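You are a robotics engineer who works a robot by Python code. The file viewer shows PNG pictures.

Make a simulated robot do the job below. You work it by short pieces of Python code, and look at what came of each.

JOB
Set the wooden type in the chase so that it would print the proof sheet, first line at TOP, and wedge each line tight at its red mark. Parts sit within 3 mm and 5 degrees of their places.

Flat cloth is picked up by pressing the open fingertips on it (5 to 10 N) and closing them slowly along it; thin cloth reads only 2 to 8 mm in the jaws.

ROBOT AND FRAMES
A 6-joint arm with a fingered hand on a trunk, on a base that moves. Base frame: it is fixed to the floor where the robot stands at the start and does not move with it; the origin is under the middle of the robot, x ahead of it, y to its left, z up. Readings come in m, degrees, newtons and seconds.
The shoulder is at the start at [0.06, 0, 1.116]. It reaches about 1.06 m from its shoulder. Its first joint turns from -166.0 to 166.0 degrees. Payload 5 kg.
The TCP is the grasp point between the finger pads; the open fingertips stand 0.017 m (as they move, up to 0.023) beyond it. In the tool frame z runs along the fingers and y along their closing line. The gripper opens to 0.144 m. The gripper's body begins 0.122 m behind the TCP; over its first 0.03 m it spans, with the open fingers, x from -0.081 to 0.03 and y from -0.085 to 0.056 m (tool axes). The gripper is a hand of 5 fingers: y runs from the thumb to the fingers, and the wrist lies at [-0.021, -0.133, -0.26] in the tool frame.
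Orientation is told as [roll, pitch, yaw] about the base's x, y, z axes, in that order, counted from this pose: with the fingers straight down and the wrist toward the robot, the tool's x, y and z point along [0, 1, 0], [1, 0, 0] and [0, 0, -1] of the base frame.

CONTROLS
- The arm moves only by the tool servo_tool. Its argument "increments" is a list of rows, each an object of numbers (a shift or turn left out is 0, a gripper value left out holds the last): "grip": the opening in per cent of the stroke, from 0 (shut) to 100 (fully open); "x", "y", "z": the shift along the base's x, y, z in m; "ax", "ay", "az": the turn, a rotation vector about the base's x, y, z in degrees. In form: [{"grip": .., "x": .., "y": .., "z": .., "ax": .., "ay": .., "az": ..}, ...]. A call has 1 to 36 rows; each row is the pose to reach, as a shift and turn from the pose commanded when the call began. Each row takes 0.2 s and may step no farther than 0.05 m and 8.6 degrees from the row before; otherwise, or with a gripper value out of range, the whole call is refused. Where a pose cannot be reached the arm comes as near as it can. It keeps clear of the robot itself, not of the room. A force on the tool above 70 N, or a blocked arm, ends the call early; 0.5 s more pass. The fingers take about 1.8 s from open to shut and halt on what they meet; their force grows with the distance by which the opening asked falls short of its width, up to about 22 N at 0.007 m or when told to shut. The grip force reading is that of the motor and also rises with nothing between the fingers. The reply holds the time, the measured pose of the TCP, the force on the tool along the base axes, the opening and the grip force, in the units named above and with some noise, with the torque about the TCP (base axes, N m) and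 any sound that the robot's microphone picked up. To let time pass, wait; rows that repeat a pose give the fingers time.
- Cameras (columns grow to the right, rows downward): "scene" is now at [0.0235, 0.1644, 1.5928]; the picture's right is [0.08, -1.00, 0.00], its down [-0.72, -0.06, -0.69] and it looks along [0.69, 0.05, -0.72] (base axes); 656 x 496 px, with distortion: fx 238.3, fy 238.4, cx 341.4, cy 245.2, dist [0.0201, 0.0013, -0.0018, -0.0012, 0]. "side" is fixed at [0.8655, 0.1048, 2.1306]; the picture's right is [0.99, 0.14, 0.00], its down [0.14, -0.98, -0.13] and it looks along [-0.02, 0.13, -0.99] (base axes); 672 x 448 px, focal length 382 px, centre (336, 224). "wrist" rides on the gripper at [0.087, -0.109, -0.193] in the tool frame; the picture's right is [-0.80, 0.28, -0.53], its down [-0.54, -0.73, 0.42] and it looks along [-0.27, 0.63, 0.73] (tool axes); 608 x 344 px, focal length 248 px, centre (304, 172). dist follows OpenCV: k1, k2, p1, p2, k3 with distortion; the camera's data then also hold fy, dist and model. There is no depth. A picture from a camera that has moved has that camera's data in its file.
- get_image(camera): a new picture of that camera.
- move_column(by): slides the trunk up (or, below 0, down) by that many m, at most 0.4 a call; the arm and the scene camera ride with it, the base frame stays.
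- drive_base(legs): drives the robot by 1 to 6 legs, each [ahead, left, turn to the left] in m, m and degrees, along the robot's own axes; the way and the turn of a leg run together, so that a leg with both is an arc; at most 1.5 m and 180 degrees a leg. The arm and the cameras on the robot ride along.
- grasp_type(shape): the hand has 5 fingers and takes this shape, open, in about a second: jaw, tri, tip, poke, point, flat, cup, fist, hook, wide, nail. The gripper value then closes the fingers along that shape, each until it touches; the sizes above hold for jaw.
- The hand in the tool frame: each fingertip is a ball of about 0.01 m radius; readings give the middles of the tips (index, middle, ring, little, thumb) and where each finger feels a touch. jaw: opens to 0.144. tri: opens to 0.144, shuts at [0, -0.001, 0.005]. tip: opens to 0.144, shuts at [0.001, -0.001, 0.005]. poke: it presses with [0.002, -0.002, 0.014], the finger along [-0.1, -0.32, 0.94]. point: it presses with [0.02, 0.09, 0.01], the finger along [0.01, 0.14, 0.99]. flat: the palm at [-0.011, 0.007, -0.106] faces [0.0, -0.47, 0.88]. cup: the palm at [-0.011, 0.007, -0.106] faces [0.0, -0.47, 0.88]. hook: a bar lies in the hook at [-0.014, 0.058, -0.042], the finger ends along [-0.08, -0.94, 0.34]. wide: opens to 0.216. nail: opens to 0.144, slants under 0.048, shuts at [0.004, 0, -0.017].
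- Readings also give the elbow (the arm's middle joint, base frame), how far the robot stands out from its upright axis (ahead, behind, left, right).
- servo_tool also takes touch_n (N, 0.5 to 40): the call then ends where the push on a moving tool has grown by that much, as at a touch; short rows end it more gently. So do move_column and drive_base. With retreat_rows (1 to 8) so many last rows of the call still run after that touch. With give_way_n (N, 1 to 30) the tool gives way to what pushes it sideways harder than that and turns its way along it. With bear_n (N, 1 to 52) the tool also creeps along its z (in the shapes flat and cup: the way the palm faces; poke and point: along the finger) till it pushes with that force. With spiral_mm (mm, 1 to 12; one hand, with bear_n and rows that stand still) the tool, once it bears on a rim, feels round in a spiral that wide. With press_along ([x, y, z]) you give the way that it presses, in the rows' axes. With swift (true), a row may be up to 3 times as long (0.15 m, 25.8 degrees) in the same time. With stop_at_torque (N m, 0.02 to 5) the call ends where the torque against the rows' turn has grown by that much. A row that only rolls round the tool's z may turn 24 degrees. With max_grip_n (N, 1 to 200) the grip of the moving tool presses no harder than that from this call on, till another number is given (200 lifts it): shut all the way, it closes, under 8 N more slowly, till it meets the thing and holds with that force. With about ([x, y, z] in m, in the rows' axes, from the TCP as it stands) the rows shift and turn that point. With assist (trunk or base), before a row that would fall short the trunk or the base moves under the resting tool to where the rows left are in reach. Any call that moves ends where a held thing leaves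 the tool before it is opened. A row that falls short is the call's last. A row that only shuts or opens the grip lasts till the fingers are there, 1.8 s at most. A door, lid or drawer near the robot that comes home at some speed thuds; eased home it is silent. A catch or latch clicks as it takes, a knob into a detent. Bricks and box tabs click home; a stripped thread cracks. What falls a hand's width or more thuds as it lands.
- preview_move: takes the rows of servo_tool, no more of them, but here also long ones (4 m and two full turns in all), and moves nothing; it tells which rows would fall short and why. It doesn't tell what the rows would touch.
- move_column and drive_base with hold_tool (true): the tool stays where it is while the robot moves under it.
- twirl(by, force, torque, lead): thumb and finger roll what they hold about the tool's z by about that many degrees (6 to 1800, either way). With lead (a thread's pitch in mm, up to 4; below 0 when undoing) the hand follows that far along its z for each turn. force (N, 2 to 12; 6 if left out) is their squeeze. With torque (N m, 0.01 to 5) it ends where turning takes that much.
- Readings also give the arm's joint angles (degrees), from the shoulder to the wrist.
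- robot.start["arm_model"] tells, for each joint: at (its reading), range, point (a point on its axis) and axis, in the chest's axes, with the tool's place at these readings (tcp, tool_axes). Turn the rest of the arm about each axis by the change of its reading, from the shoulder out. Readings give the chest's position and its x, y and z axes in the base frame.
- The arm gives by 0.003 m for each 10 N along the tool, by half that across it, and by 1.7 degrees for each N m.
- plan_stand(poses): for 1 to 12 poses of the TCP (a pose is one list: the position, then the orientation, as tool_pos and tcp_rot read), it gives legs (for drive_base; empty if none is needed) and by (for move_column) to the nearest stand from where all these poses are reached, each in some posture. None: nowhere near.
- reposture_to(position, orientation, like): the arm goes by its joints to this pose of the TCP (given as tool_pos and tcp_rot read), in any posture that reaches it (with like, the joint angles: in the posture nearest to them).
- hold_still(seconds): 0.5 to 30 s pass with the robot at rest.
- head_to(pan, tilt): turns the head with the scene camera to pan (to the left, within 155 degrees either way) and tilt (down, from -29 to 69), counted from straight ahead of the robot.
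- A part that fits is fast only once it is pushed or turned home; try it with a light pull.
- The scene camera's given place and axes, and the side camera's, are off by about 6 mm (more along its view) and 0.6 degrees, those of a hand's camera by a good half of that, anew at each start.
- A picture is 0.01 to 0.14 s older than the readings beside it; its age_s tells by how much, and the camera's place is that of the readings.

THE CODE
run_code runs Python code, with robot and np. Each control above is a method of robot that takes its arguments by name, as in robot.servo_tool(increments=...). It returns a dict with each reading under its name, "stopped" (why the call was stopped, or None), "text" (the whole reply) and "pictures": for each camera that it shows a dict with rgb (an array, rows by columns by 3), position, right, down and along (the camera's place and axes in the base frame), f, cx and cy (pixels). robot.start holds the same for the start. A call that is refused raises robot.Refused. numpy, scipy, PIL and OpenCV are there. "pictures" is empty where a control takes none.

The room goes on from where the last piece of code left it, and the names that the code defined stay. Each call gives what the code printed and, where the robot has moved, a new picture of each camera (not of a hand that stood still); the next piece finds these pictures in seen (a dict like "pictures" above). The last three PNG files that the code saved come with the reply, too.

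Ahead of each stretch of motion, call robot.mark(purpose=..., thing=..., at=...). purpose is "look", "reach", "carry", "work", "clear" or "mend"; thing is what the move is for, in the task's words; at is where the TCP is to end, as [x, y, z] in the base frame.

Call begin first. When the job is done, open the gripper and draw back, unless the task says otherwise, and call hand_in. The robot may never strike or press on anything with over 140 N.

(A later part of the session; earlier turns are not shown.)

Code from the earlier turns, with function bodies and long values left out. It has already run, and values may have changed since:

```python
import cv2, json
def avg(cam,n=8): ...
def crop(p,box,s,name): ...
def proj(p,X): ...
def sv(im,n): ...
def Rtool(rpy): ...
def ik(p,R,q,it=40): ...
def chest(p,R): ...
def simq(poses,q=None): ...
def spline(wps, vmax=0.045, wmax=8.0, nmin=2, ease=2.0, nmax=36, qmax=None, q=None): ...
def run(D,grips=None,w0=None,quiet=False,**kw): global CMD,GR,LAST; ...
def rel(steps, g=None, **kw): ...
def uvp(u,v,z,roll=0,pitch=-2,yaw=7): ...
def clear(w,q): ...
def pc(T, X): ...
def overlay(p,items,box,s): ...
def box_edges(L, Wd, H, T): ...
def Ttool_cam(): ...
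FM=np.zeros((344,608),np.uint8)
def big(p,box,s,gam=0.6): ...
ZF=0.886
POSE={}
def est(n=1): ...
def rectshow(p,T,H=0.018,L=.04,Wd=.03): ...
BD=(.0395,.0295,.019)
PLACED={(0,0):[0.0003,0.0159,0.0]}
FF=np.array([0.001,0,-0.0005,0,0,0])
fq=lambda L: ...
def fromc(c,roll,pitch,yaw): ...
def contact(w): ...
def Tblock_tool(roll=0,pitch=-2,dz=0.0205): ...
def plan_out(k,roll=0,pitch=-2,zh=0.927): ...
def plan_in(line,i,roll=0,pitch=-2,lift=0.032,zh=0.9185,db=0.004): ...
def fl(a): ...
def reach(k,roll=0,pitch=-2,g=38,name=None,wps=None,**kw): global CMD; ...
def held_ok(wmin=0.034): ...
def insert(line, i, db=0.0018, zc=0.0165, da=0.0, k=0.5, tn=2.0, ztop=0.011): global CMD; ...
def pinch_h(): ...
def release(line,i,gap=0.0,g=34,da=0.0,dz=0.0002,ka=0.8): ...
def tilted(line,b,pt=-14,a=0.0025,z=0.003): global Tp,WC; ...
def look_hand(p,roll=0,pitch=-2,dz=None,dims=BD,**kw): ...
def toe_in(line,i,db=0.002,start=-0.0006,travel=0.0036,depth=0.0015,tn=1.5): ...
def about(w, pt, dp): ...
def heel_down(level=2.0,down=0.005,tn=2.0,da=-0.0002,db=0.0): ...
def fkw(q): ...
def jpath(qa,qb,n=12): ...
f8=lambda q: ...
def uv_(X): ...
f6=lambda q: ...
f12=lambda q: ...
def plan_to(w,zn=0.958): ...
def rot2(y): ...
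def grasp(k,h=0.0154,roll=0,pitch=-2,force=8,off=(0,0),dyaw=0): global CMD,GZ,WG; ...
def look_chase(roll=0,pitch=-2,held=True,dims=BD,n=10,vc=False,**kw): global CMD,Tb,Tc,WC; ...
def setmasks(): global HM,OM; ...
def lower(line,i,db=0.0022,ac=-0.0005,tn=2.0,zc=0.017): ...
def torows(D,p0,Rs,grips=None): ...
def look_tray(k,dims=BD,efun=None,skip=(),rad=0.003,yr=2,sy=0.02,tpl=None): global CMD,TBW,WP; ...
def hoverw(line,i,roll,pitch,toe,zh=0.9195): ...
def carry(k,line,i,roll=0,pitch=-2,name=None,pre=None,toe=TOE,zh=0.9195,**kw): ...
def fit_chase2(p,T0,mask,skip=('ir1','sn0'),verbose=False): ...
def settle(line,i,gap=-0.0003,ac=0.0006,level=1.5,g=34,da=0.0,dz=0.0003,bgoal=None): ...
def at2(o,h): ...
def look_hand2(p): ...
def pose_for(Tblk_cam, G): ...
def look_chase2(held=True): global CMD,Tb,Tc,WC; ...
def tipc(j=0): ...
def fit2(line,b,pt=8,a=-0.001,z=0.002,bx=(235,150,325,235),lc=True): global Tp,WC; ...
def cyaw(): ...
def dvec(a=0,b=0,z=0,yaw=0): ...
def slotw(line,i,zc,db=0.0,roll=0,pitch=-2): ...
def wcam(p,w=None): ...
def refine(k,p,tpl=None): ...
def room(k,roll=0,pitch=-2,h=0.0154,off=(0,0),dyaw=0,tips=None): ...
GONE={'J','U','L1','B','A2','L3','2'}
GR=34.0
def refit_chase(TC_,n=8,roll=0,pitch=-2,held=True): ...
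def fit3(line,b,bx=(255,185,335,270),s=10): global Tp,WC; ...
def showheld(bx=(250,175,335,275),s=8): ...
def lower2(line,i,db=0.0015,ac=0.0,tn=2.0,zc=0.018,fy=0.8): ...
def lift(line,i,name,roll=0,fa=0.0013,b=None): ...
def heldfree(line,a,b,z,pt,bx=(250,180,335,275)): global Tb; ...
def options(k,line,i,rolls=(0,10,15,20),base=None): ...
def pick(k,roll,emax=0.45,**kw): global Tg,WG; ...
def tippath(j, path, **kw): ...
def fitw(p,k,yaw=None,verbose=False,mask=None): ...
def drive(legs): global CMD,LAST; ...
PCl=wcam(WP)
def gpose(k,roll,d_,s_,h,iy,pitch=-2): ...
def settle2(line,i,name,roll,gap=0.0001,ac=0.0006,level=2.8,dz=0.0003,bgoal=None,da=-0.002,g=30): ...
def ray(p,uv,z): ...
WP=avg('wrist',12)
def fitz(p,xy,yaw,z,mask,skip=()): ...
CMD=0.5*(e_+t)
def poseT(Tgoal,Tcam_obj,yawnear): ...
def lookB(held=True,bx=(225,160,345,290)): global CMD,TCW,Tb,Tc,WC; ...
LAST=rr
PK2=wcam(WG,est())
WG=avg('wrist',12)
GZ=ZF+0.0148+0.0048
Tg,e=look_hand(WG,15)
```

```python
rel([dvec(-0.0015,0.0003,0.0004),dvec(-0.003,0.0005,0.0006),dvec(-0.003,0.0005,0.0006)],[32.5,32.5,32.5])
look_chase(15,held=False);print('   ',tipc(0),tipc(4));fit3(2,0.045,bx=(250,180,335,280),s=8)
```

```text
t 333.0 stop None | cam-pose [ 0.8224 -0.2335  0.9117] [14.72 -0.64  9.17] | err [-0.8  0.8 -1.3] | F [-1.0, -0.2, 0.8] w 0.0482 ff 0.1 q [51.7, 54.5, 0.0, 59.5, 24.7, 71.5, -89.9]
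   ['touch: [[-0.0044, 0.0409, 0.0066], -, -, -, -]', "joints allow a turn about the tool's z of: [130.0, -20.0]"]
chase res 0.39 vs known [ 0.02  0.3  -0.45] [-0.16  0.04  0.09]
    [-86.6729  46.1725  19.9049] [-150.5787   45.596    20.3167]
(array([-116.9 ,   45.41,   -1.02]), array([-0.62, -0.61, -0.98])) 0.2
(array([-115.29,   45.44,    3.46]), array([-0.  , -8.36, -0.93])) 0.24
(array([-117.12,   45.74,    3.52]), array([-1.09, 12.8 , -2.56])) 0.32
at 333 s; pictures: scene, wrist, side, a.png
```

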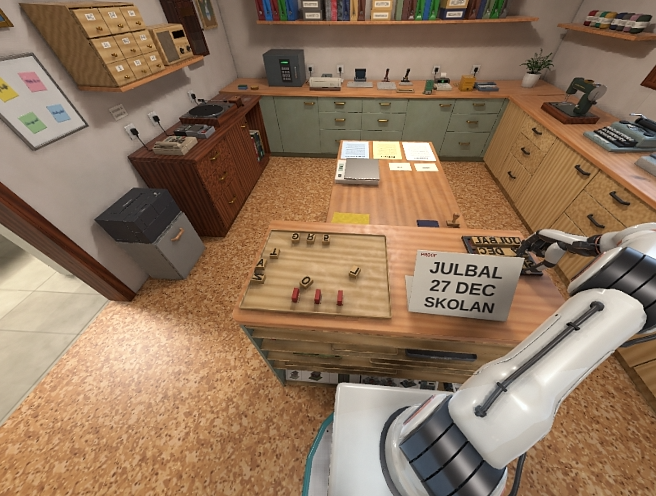

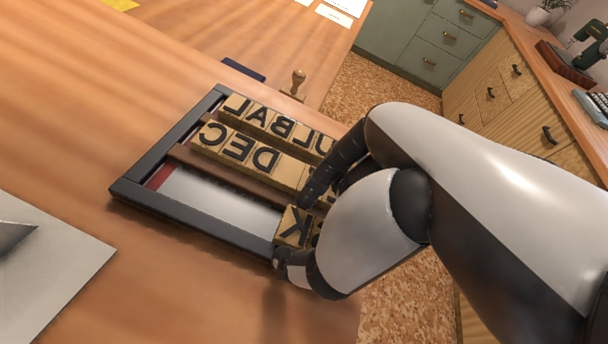

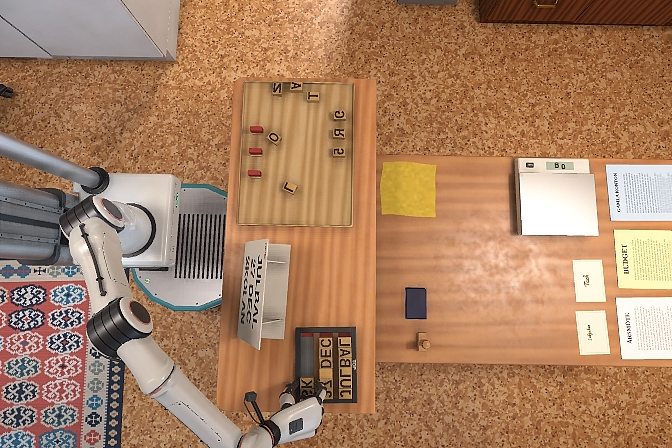

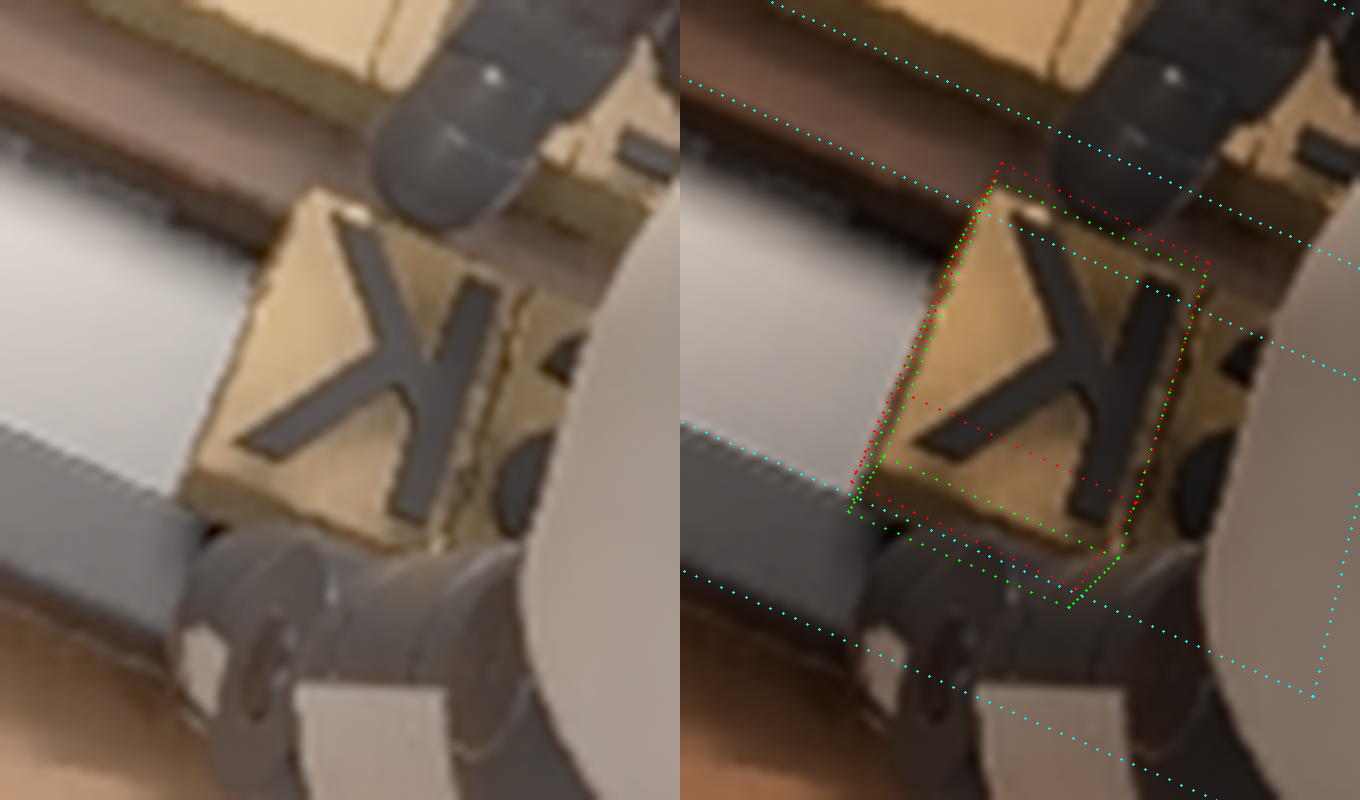

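```python
PLACED[2,1]=[-0.1165,0.0453,0]
sv(big(PK2,(200,90,350,240),8,0.8),'a.png')
sv(big(PCl,(255,55,365,140),12,0.8),'b.png')
```

```text
at 333 s; pictures: a.png, b.png
```

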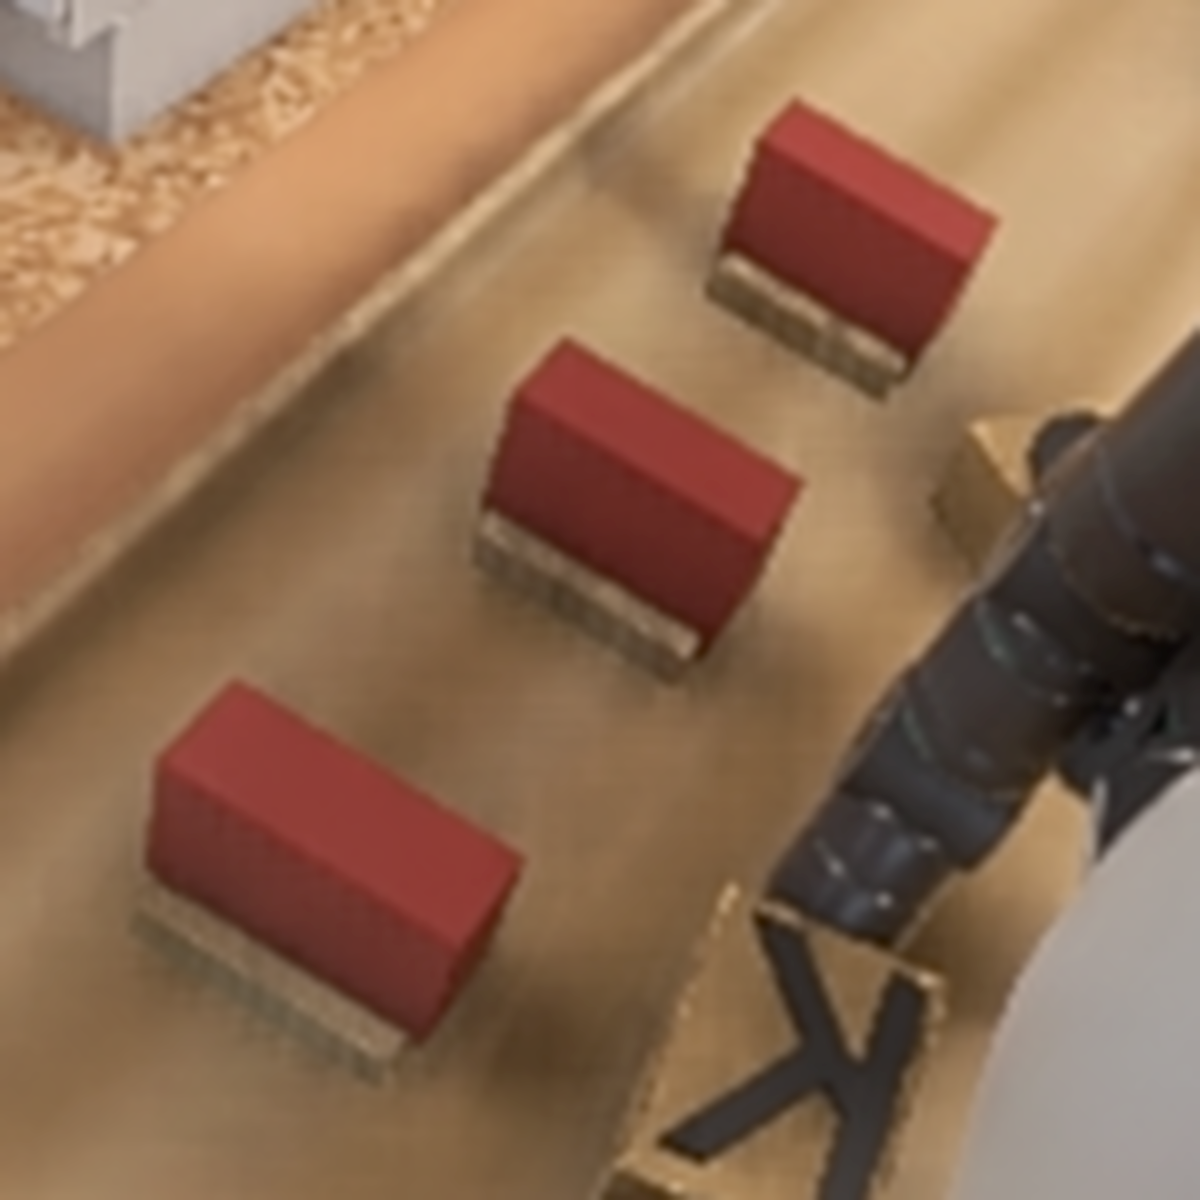

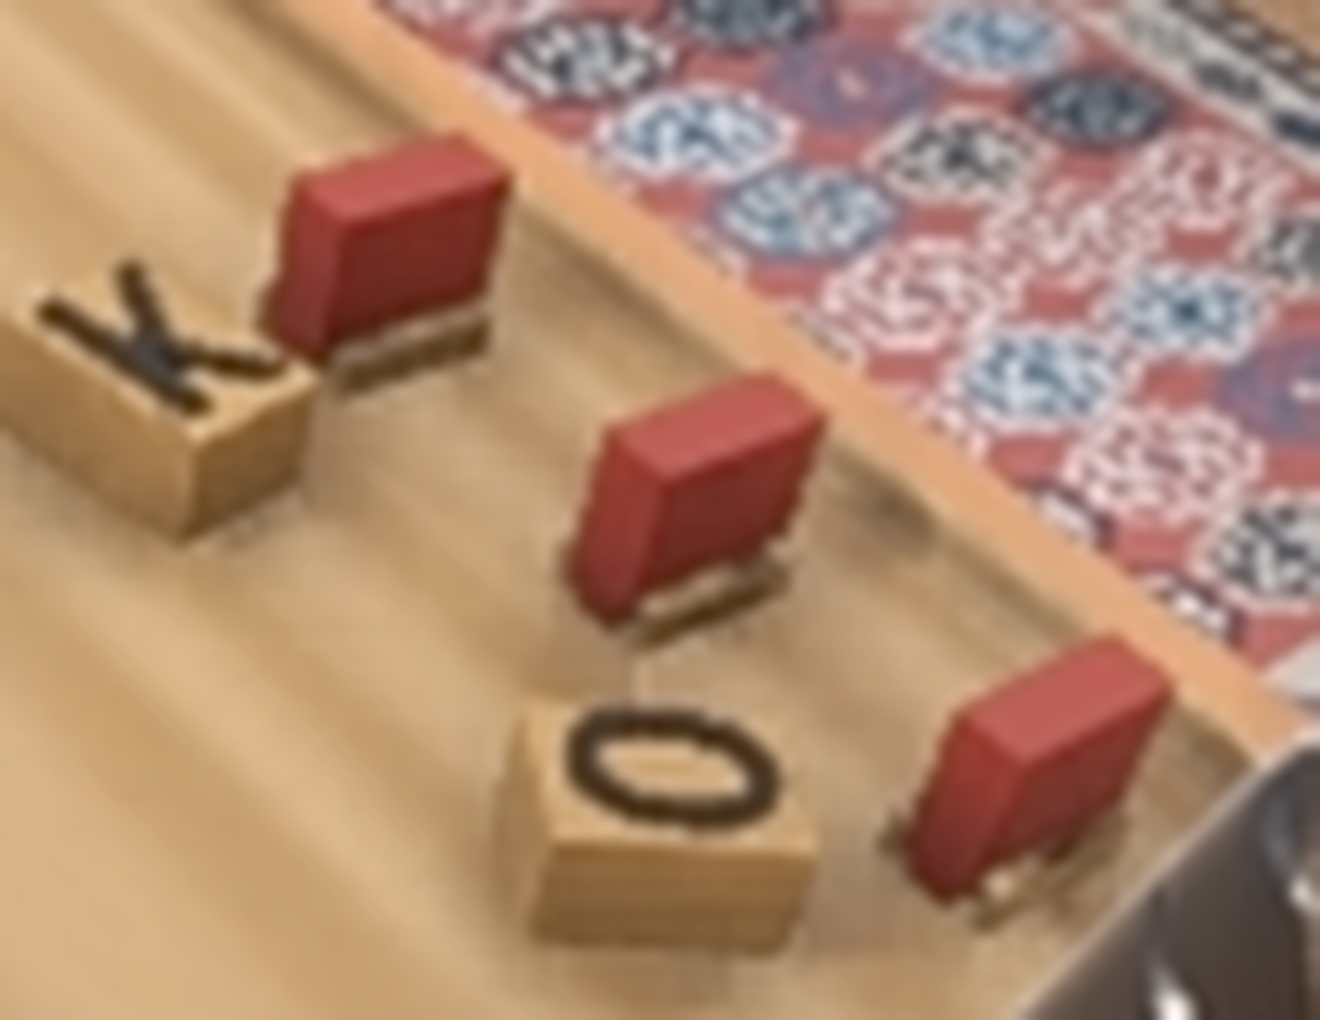

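```python
from scipy.optimize import least_squares
pxa=lambda X:np.array([200,90])+(np.array(X)+.5)/8-.5
pxb=lambda X:np.array([255,55])+(np.array(X)+.5)/12-.5
# order: near-left, far-left, far-right, near-right
obsA={'W3':[(238,680),(523,858),(462,950),(158,762)],'W2':[(567,338),(803,482),(762,540),(513,393)],'W1':[(797,98),(1000,220),(968,262),(758,140)]}
obsB={'W3':[(513,178),(343,222),(293,178),(460,133)],'W2':[(827,418),(668,480),(607,428),(770,370)],'W1':[(1175,688),(1028,765),(957,712),(1112,635)]}
botB={'W2':[(617,627),(578,590)],'W1':[(950,903),(908,862)]}
kA=fitw(PK2,'K',mask=FM)[0];kB=fitw(PCl,'K')[0];off=np.r_[kB[:2]-kA[:2],0];print(off)
def wpts(ps,L,Wt,H): return np.array([np.r_[ps[:2]+rot2(ps[2])@[a*L/2,b_*Wt/2],ZF+H] for a,b_ in((-1,1),(1,1),(1,-1),(-1,-1))])
def res_(x):
    L,Wt,H,Wb,sh=x[:5];r=[]
    for j,k in enumerate(('W1','W2','W3')):
        ps=x[5+3*j:8+3*j];P=wpts(ps,L,Wt,H)
        r+=list((proj(PK2,P)-pxa(obsA[k])).ravel());r+=list((proj(PCl,P+off)-pxb(obsB[k])).ravel())
        if k in botB:
            Pb=np.array([np.r_[ps[:2]+rot2(ps[2])@[L/2,sh+b_*Wb/2],ZF] for b_ in(1,-1)]);r+=list((proj(PCl,Pb+off)-pxb(botB[k])).ravel()*.7)
    return np.array(r)
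x0=np.r_[.036,.014,.03,.011,0,.54,.551,7,.549,.476,7,.557,.40,7]
s_=least_squares(res_,x0,x_scale=np.r_[[1e-3]*5,[1e-3,1e-3,1]*3]);print(np.round(s_.x[:5]*1e3,2),s_.x[5:].reshape(3,3),np.abs(s_.fun).mean())
WX=s_.x.copy()
```

```text
K [  0.6146   0.4134 106.2   ] -> [  0.6167   0.4116 106.4453] 0.27
K [  0.6146   0.4134 106.2   ] -> [  0.6171   0.415  106.7764] 0.16
[0.0004 0.0034 0.    ]
[38.55 13.83 31.07  9.61 -0.77] [[0.5429 0.5437 7.0791]
 [0.5515 0.4697 7.1047]
 [0.5603 0.3957 6.8361]] 0.22719928852839696
at 333 s; pictures: none, as the robot has not moved
```

```python
for j,k in enumerate(('W1','W2','W3')): POSE[k]=WX[5+3*j:8+3*j]+[-0.002,0.0025,0]
def sols2(w):
    pc_,Rc=chest(w[:3],Rtool(w[3:]));az=-np.degrees(np.arctan2(pc_[1],pc_[0]-.06));out=[]
    for s in ([-60,70,90],[40,50,-100],[-30,120,160],[20,120,-160],[0,60,0],[0,130,-130],[-40,140,-160],[-70,140,140]):
        q,e=ik(pc_,Rc,[az,40,80]+s,60)
        if e<3e-4 and q[4]>0 and not any(np.abs(q-o).max()<3 for o in out): out.append(q)
    return out
for r_ in(0,5,10,15,20):
    print(r_,[[ (np.round(q),np.round(clear(w_,q)[0],3)) for q in sols2(w_)] for w_ in [fromc(np.r_[POSE['O'][:2],z],r_,-2,151.5) for z in(0.9,0.96)]])
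print('rect');pO=fitw(PCl,'O')
sv(np.hstack([rectshow(PCl,pO[1],BD[2],BD[0],BD[1])]),'a.png')
```

```text
0 [[(array([ -25.,   41.,   84.,    5.,   95., -162.]), np.float64(0.191))], [(array([ -25.,   36.,   82.,    1.,  102., -162.]), np.float64(0.206))]]
5 [[(array([ -26.,   44.,   78.,   -0.,  101., -159.]), np.float64(0.207))], [(array([ -26.,   40.,   77.,   -4.,  108., -160.]), np.float64(0.222))]]
10 [[(array([ -27.,   47.,   73.,   -5.,  107., -157.]), np.float64(0.224))], [(array([ -27.,   43.,   71.,   -9.,  115., -158.]), np.float64(0.239))]]
15 [[(array([ -28.,   51.,   67.,  -10.,  114., -156.]), np.float64(0.241))], [(array([ -28.,   47.,   65.,  -14.,  122., -158.]), np.float64(0.256))]]
20 [[(array([ -29.,   56.,   61.,  -16.,  122., -156.]), np.float64(0.257))], [(array([ -29.,   52.,   59.,  -20.,  130., -159.]), np.float64(0.273))]]
rect
O [  0.6016   0.5285 -28.6208] -> [  0.6038   0.5281 -27.1909] 0.2
at 333 s; pictures: a.png
```

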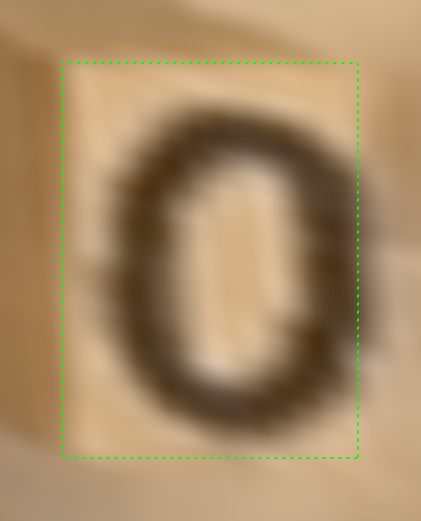

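```python
Ti=np.linalg.inv(Ttool_cam());f_=WG['f']
def toolray(uv,xp):
    d=Ti[:3,:3]@np.array([(uv[0]-WG['cx'])/f_,(uv[1]-WG['cy'])/f_,1]);o=Ti[:3,3];return o+d*(xp-o[0])/d[0]
bx=(255,95,400,310);im=big(WG,bx,6)
Tt=Ttool_cam()
for z in np.arange(0.015,-0.071,-0.01):
    for y in np.arange(-0.07,0.071,0.01):
        q=(pc(Tt,np.array([[0.0,y,z]]))[0]-[bx[0]-.5,bx[1]-.5])*6
        col=(255,0,0) if abs(z-0.005)<1e-6 else (0,255,0)
        if abs(abs(y)-0.03)<1e-6: col=(0,0,255) if col!=(255,0,0) else (255,0,255)
        cv2.circle(im,(int(q[0]),int(q[1])),3,col,-1)
sv(im,'a.png')
```

```text
at 333 s; pictures: a.png
```

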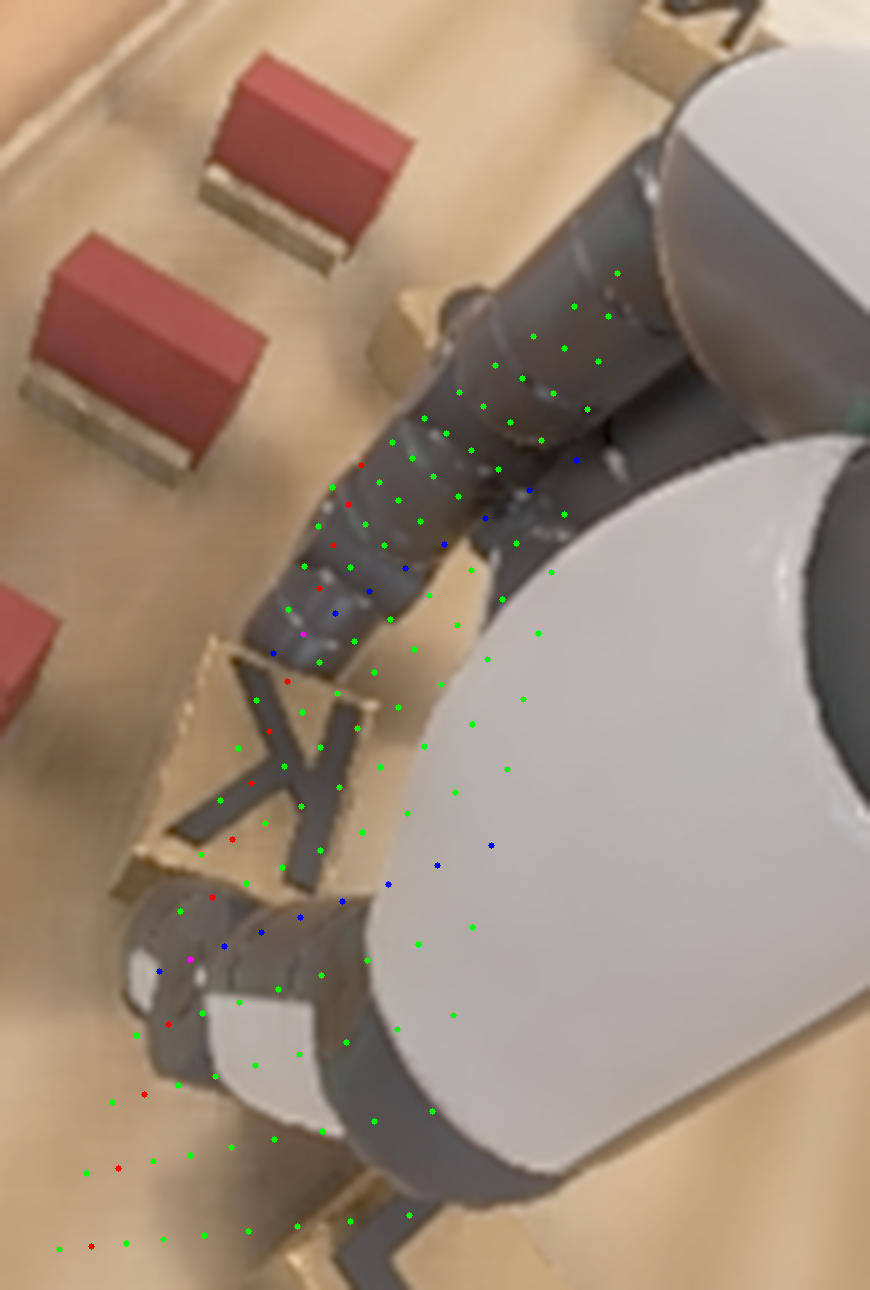

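```python
def reach2(k,wps,g=38,name=None,back=0.0013,minclear=0.02,at=None):
    global CMD
    robot.mark(purpose='reach',thing=name or 'type '+k[0],at=fl(np.r_[POSE[k][:2],.906]) if at is None else at)
    c0=CMD+dvec(-back,0,0.0008);n=len(wps)
    W=[np.array(w,float)+FF*min(1,i/(n-2)) for i,w in enumerate(wps)]
    D=spline([c0]+W,0.045,8.0,2,2.0,qmax=14)
    if back: D=np.vstack([c0,D])
    Q,E=simq([(w[:3],Rtool(w[3:])) for w in D]);cl=min(clear(w,q) for w,q in zip(D,Q))
    print('rows',len(D),'ikerr %.4f'%E.max(),'clear %.3f %s'%cl,'qend',np.round(Q[-1]),'min|q6|',np.abs(Q[:,4]).min().round())
    assert len(D)<=36 and E.max()<0.002 and cl[0]>minclear
    pv=robot.preview_move(increments=torows(D,CMD[:3],Rtool(CMD[3:])))['text'];assert pv.startswith('every row is in reach'),pv
    rr=run(D,np.r_[[GR]*4,np.linspace(GR,g,len(D)-6),[g]*2]);print('   real-wanted',np.round((est()-wps[-1])*[1e3,1e3,1e3,1,1,1],1));return rr
k='O';POSE['O']=np.array([0.602,0.5275,152.0]);r_=20
w=fromc(np.r_[POSE[k][:2]+rot2(152)@[-0.004,-0.003],0.930],r_,-2,152)
near=w+np.r_[0.03,-0.02,0.03,0,0,-7]
wps=[CMD+dvec(-0.0013,0,0.03),uvp(0.85,-0.2,0.965,16,-1,15),uvp(0.875,0.06,0.975,18,-2,45),uvp(0.78,0.30,0.975,20,-2,105),near,w]
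reach2('O',wps,g=34)
look_tray('O');room('O',20)
crop(WP,(215,150,360,300),6,'b.png')
```

```text
rows 27 ikerr 0.0001 clear 0.088 cam qend [ -28.   55.   58.  -19.  128. -158.] min|q6| 67.0
t 339.5 stop None | cam-pose [0.6087 0.5289 0.9327] [ 20.22  -2.04 152.27] | err [-0.4 -0.6 -1.3] | F [-1.0, -0.4, -0.5] w 0.0489 ff 0.0 q [-28.1, 54.6, 0.0, 58.2, -19.4, 127.8, -159.2]
   ["joints allow a turn about the tool's z of: [240.0, 0.0]"]
   real-wanted [ 1.3 -0.3 -1.8  0.2  0.   0.3]
   by glyph [  0.6033   0.5249 152.0698] 0.21 0.82
O seen at [  0.603    0.5255 152.1662] change [ 1.  -2.   0.2] res 0.16
   index centre to blocks [(11.8, 'W1'), (13.2, 'O'), (51.6, 'W2')] z 15.1 u,v 0.6352 0.4669
   thumb centre to blocks [(17.8, 'O'), (71.6, 'W2'), (78.4, 'W1')] z 14.8 u,v 0.6938 0.4268
at 340 s; pictures: scene, wrist, side, a.png, b.png
```

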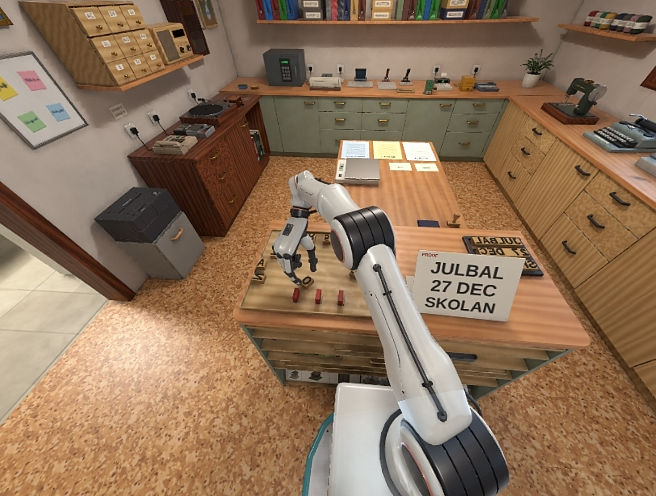

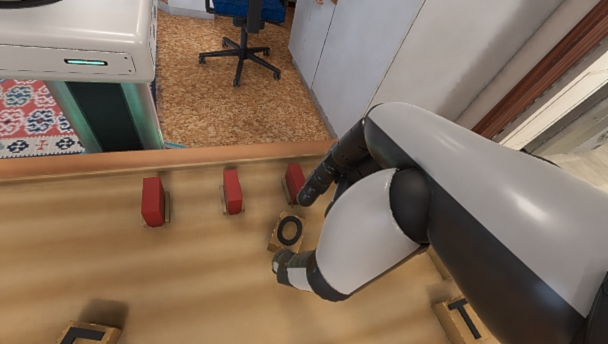

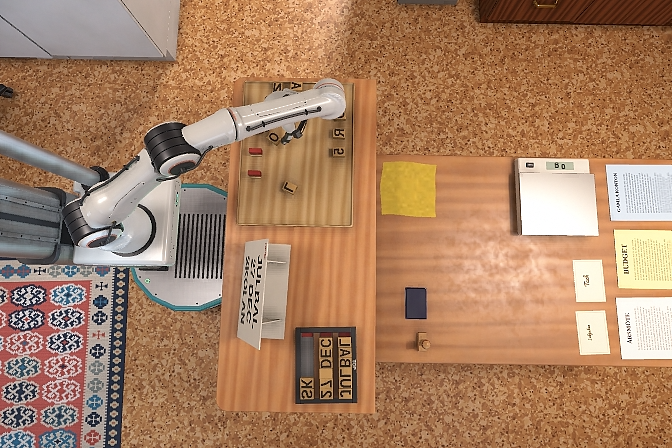

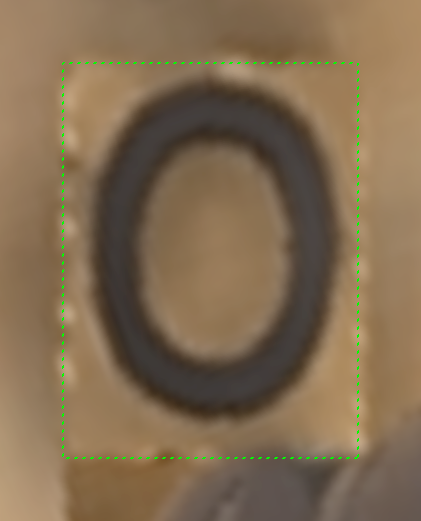

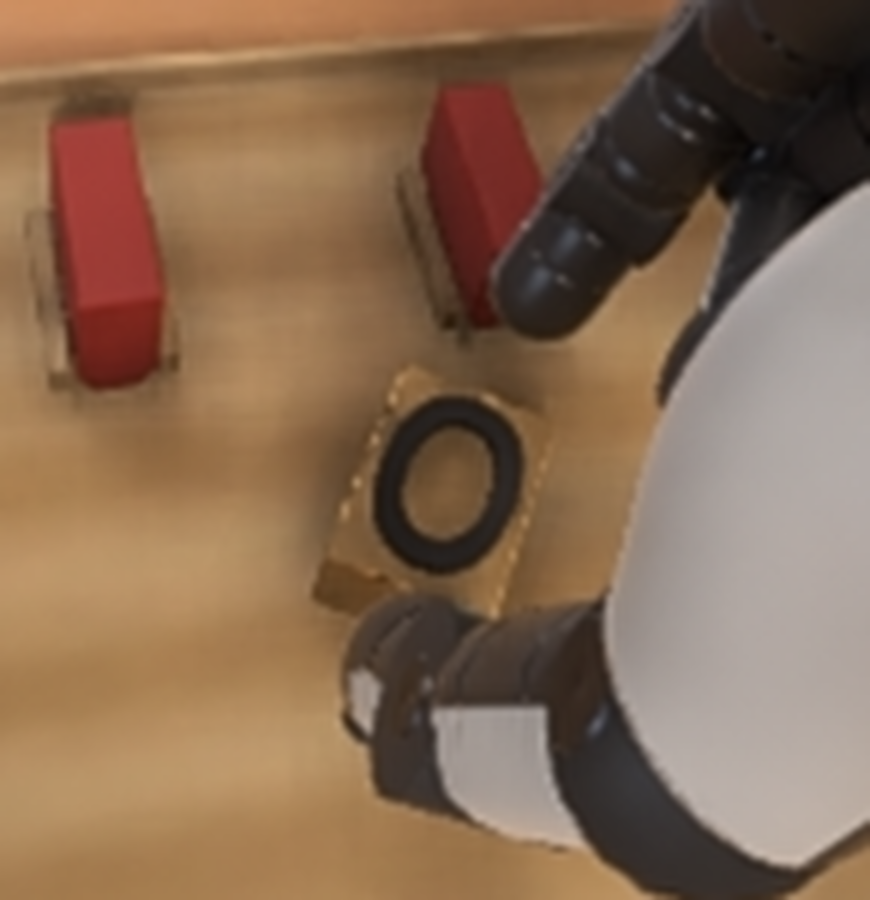

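```python
PO=wcam(WP);POSE['O']=np.array([0.6031,0.5252,152.1])
pxo=lambda X:np.array([215,150])+(np.array(X)+.5)/6-.5
c2=np.array([ray(PO,pxo(X),ZF+.031) for X in((52,122),(130,118),(163,293),(78,306))]);print(c2[:,:2],c2.mean(0),np.linalg.norm(c2[0]-c2[1]),np.linalg.norm(c2[1]-c2[2]),np.linalg.norm(c2[2]-c2[3]))
c1=np.array([ray(PO,pxo(X),ZF+.031) for X in((445,86),(505,84))]);W1c=c1.mean(0)[:2]+rot2(7)@[0.0192,0];print(W1c,POSE['W1'],POSE['W2'])
iy=LAST['fingertips'][0][1];print(LAST['fingertips'][0],LAST['fingertips'][4])
def boxd(P,c,yaw,hl,hw,H):
    l=(P[:,:2]-c)@rot2(yaw);q=np.c_[np.maximum(np.abs(l)-[hl,hw],0),np.maximum(P[:,2]-ZF-H,0)];return np.linalg.norm(q,axis=1)
def idx(w,iy): return np.array([w[:3]+Rtool(w[3:])@np.array([0,iy+t*np.sin(np.radians(32)),0.0056-t*np.cos(np.radians(32))]) for t in np.arange(0,0.035,0.002)])
for d_,s_,h in((12,-4,.036),(12,-4,.03),(12,-4,.025),(11.3,-4,.0215),(9.5,-3,.0185),(7.5,-2,.0165),(6,-1.5,.0155),(5,-1,.0155)):
    w_=gpose('O',20,d_,s_,h,iy);P=idx(w_,iy);print(d_,s_,h,'to W1 %.1f'%(boxd(P,W1c,7,.0192,.007,.031).min()*1e3-9.5),'to O %.1f'%(boxd(P,POSE['O'][:2],152.1,.02,.015,.0193).min()*1e3-9))
sv(np.hstack([big(PO,(132,170,182,235),14,0.8),big(PO,(212,162,262,227),14,0.8)]),'a.png')
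```

```text
[[0.532  0.4614]
 [0.5311 0.4751]
 [0.5692 0.4792]
 [0.571  0.4653]] [0.5508 0.4702 0.917 ] 0.013719503928809608 0.03826048783865353 0.014015390429696035
[0.5423 0.5449] [0.5409 0.5462 7.0791] [0.5495 0.4722 7.1047]
[-0.0003, 0.035, 0.0063] [-0.0001, -0.036, 0.0041]
12 -4 0.036 to W1 6.4 to O 11.8
12 -4 0.03 to W1 4.7 to O 7.2
12 -4 0.025 to W1 3.2 to O 4.2
11.3 -4 0.0215 to W1 2.8 to O 2.3
9.5 -3 0.0185 to W1 2.8 to O 0.2
7.5 -2 0.0165 to W1 3.2 to O -1.8
6 -1.5 0.0155 to W1 3.8 to O -3.3
5 -1 0.0155 to W1 4.3 to O -4.3
at 340 s; pictures: a.png
```

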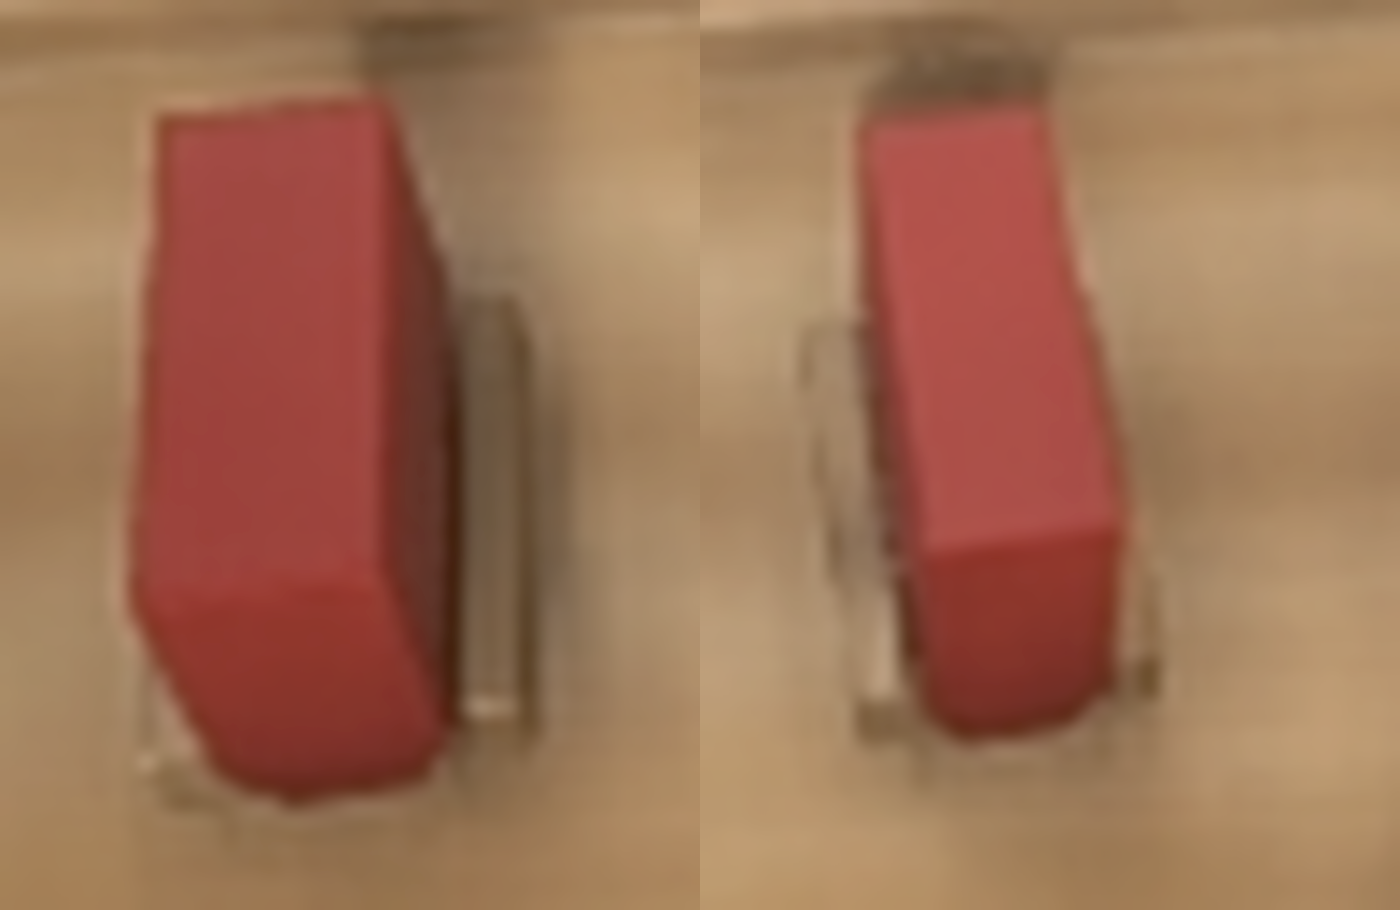

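```python
D=np.array([gpose('O',20,d_,s_,h,iy) for d_,s_,h in((12,-4,.038),(12,-4,.033),(12,-4,.028),(11.6,-3.8,.0235),(10,-3,.0195),(8,-2,.017),(6.5,-1.2,.0157))])
rr=run(D,None,touch_n=3)
assert not rr['stopped']
def closeon(t,h,roll,k):
    global GZ,CMD,WG,Tg
    rr=run(np.array([t]),[0],max_grip_n=8);e_=est();GZ=0.5*(contact(e_)[2]+ZF+h)+0.0048;CMD=0.5*(e_+t)
    print(np.round((e_-t)*[1e3,1e3,1e3,1,1,1],1))
    WG=avg('wrist',10);Tg,e=look_hand(WG,roll);GONE.add(k)
    sv(np.hstack([big(WG,(245,170,340,290),7),overlay(WG,[(Tg,box_edges(*BD,Tg),(0,255,0))],(245,170,340,290),7)]),'a.png');held_ok(0.032)
closeon(D[-1],0.0157,20,'O')
```

```text
t 341.4 stop None | cam-pose [0.6114 0.5234 0.9075] [ 20.2   -2.15 152.21] | err [-1.  -0.1  1.3] | F [0.1, 0.4, 0.0] w 0.0489 ff 0.1 q [-27.6, 56.2, 0.0, 59.2, -17.8, 124.4, -158.7]
   ["joints allow a turn about the tool's z of: [250.0, -10.0]"]
t 342.9 stop None | cam-pose [0.6113 0.5235 0.9076] [ 20.2   -2.14 152.22] | err [-1.1  0.   1.4] | F [0.2, -1.1, -0.8] w 0.037 ff 7.8 q [-27.6, 56.1, 0.0, 59.2, -17.8, 124.3, -158.7]
   ['mean force: [0.05, 0.15, 0.14]', 'touch: [[0.0005, 0.0195, 0.0054], -, -, -, [0.0003, -0.0209, 0.0041]]', "joints allow a turn about the tool's z of: [250.0, -10.0]"]
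[-1.2 -0.2  0.6  0.2 -0.1  0.2]
in hand vs nominal [-2.47  0.08 -0.24] [-0.02 -0.05 -0.67] res 0.23 tips -1.9
   tips [-0.0003, 0.0263, 0.0053] [0.0003, -0.0305, 0.0049]
at 343 s; pictures: scene, wrist, side, a.png
```

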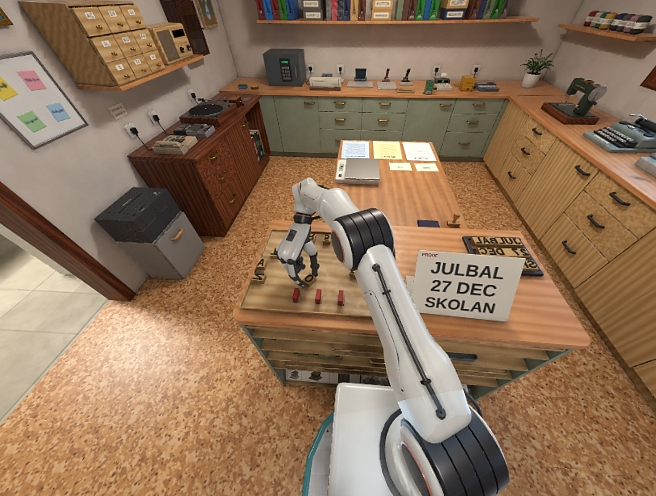

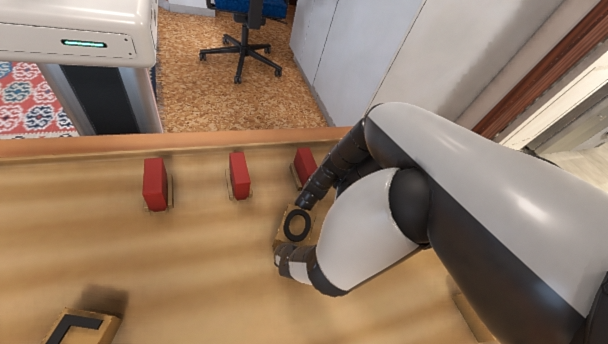

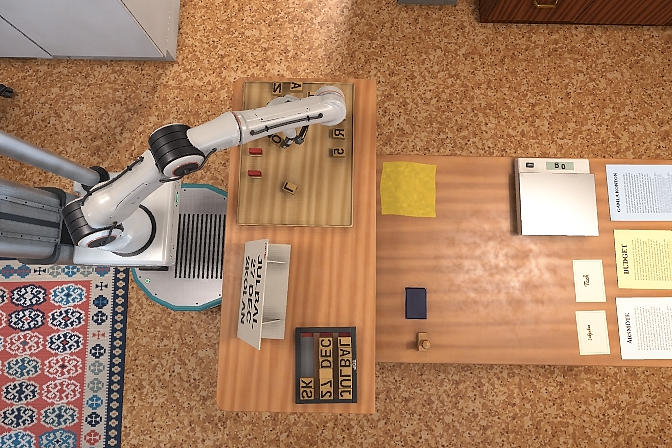

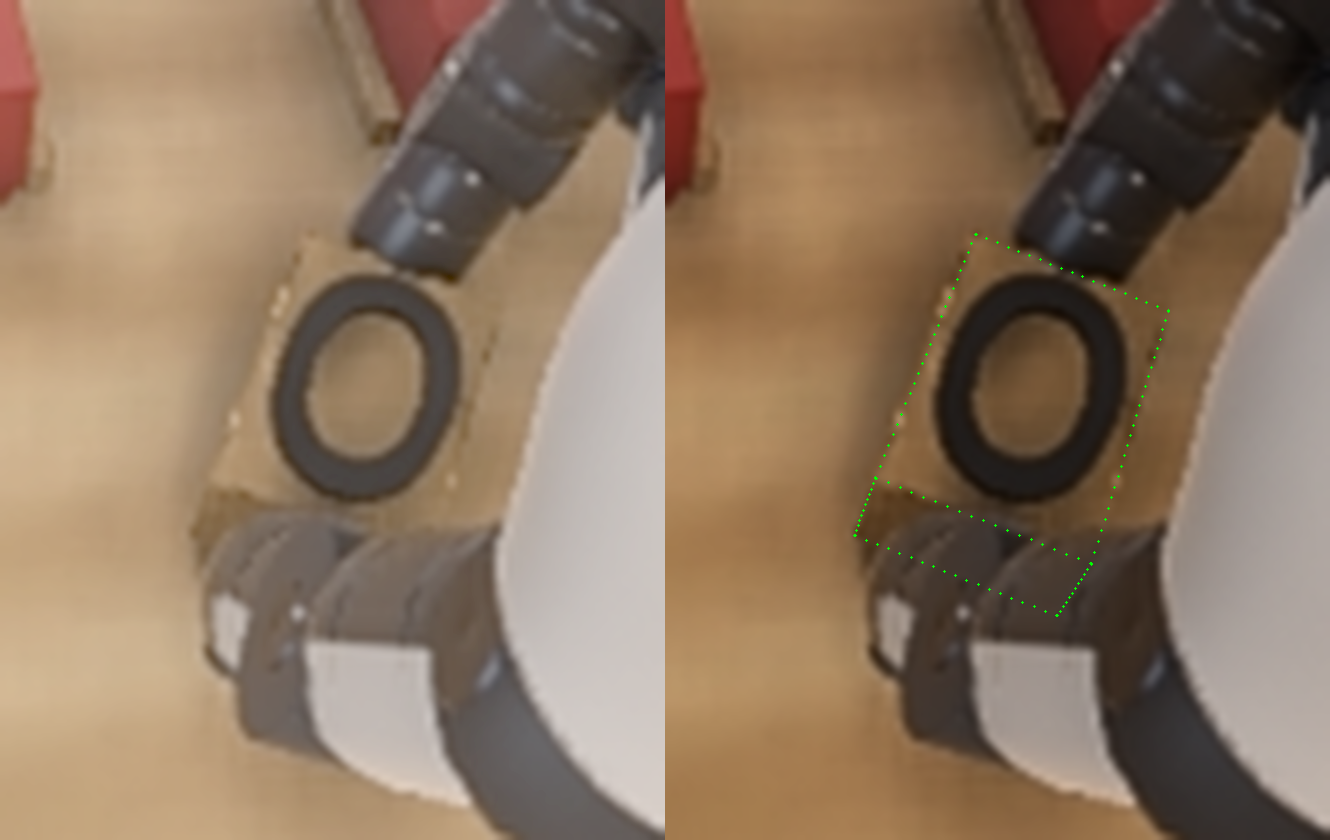

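```python
PO2=wcam(WG)
carry('O',2,2,20,pre=[CMD+[0.006,-0.003,0.038,0,0,0],uvp(0.78,0.30,0.975,20,-2,105),uvp(0.875,0.06,0.975,20,-1,45),uvp(0.855,-0.17,0.962,20,1.5,15)],zh=0.9215)
assert not LAST['stopped']
look_chase(20,vc=True);showheld()
```

```text
rows 25 ikerr 0.0001 clear 0.082 cam qend [ 50.  53.  60.  22.  76. -85.] min|q6| 71.0
t 348.9 stop None | cam-pose [ 0.8218 -0.2006  0.928 ] [19.86  1.78  8.62] | err [ 0.3 -1.3  1.4] | F [0.9, -0.2, 0.3] w 0.0368 ff 8.2 q [50.3, 53.2, 0.0, 60.0, 22.4, 75.8, -85.4]
   ['touch: [[-0.0001, 0.02, 0.0047], -, -, -, [-0.0004, -0.0209, 0.0039]]', "joints allow a turn about the tool's z of: [120.0, -30.0]"]
   real-wanted [-0.3 -1.6  1.7 -0.2 -0.2  0. ]
{'of': (6, 0.01), 'ol': (63, 0.26), 'or': (6, 0.19), 'if': (1, -0.6), 'sf0': (2, -0.36), 'sl0': (5, -0.51), 'sf1': (3, 0.37), 'sn1': (8, 1.17), 'sl1': (5, 0.55), 'il0': (13, 0.01), 'il1': (13, -0.3), 'il2': (12, 0.06), 'in': (33, 0.02), 'on': (40, -0.34)}
chase res 0.28 vs known [ 0.08 -0.3   1.23] [-0.24  0.2   0.4 ]
in hand vs nominal [-2.11 -0.38  0.39] [-0.14 -0.21  0.42] res 0.25 tips -1.9
held in chase [-116.04   78.04   19.79] [-0.07  3.42  0.07]
[-113.0063   78.3997   34.2432] [-87.0643  78.1288  32.931 ] [-143.821    78.9062   35.1303]
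at 349 s; pictures: scene, wrist, side, a.png
```

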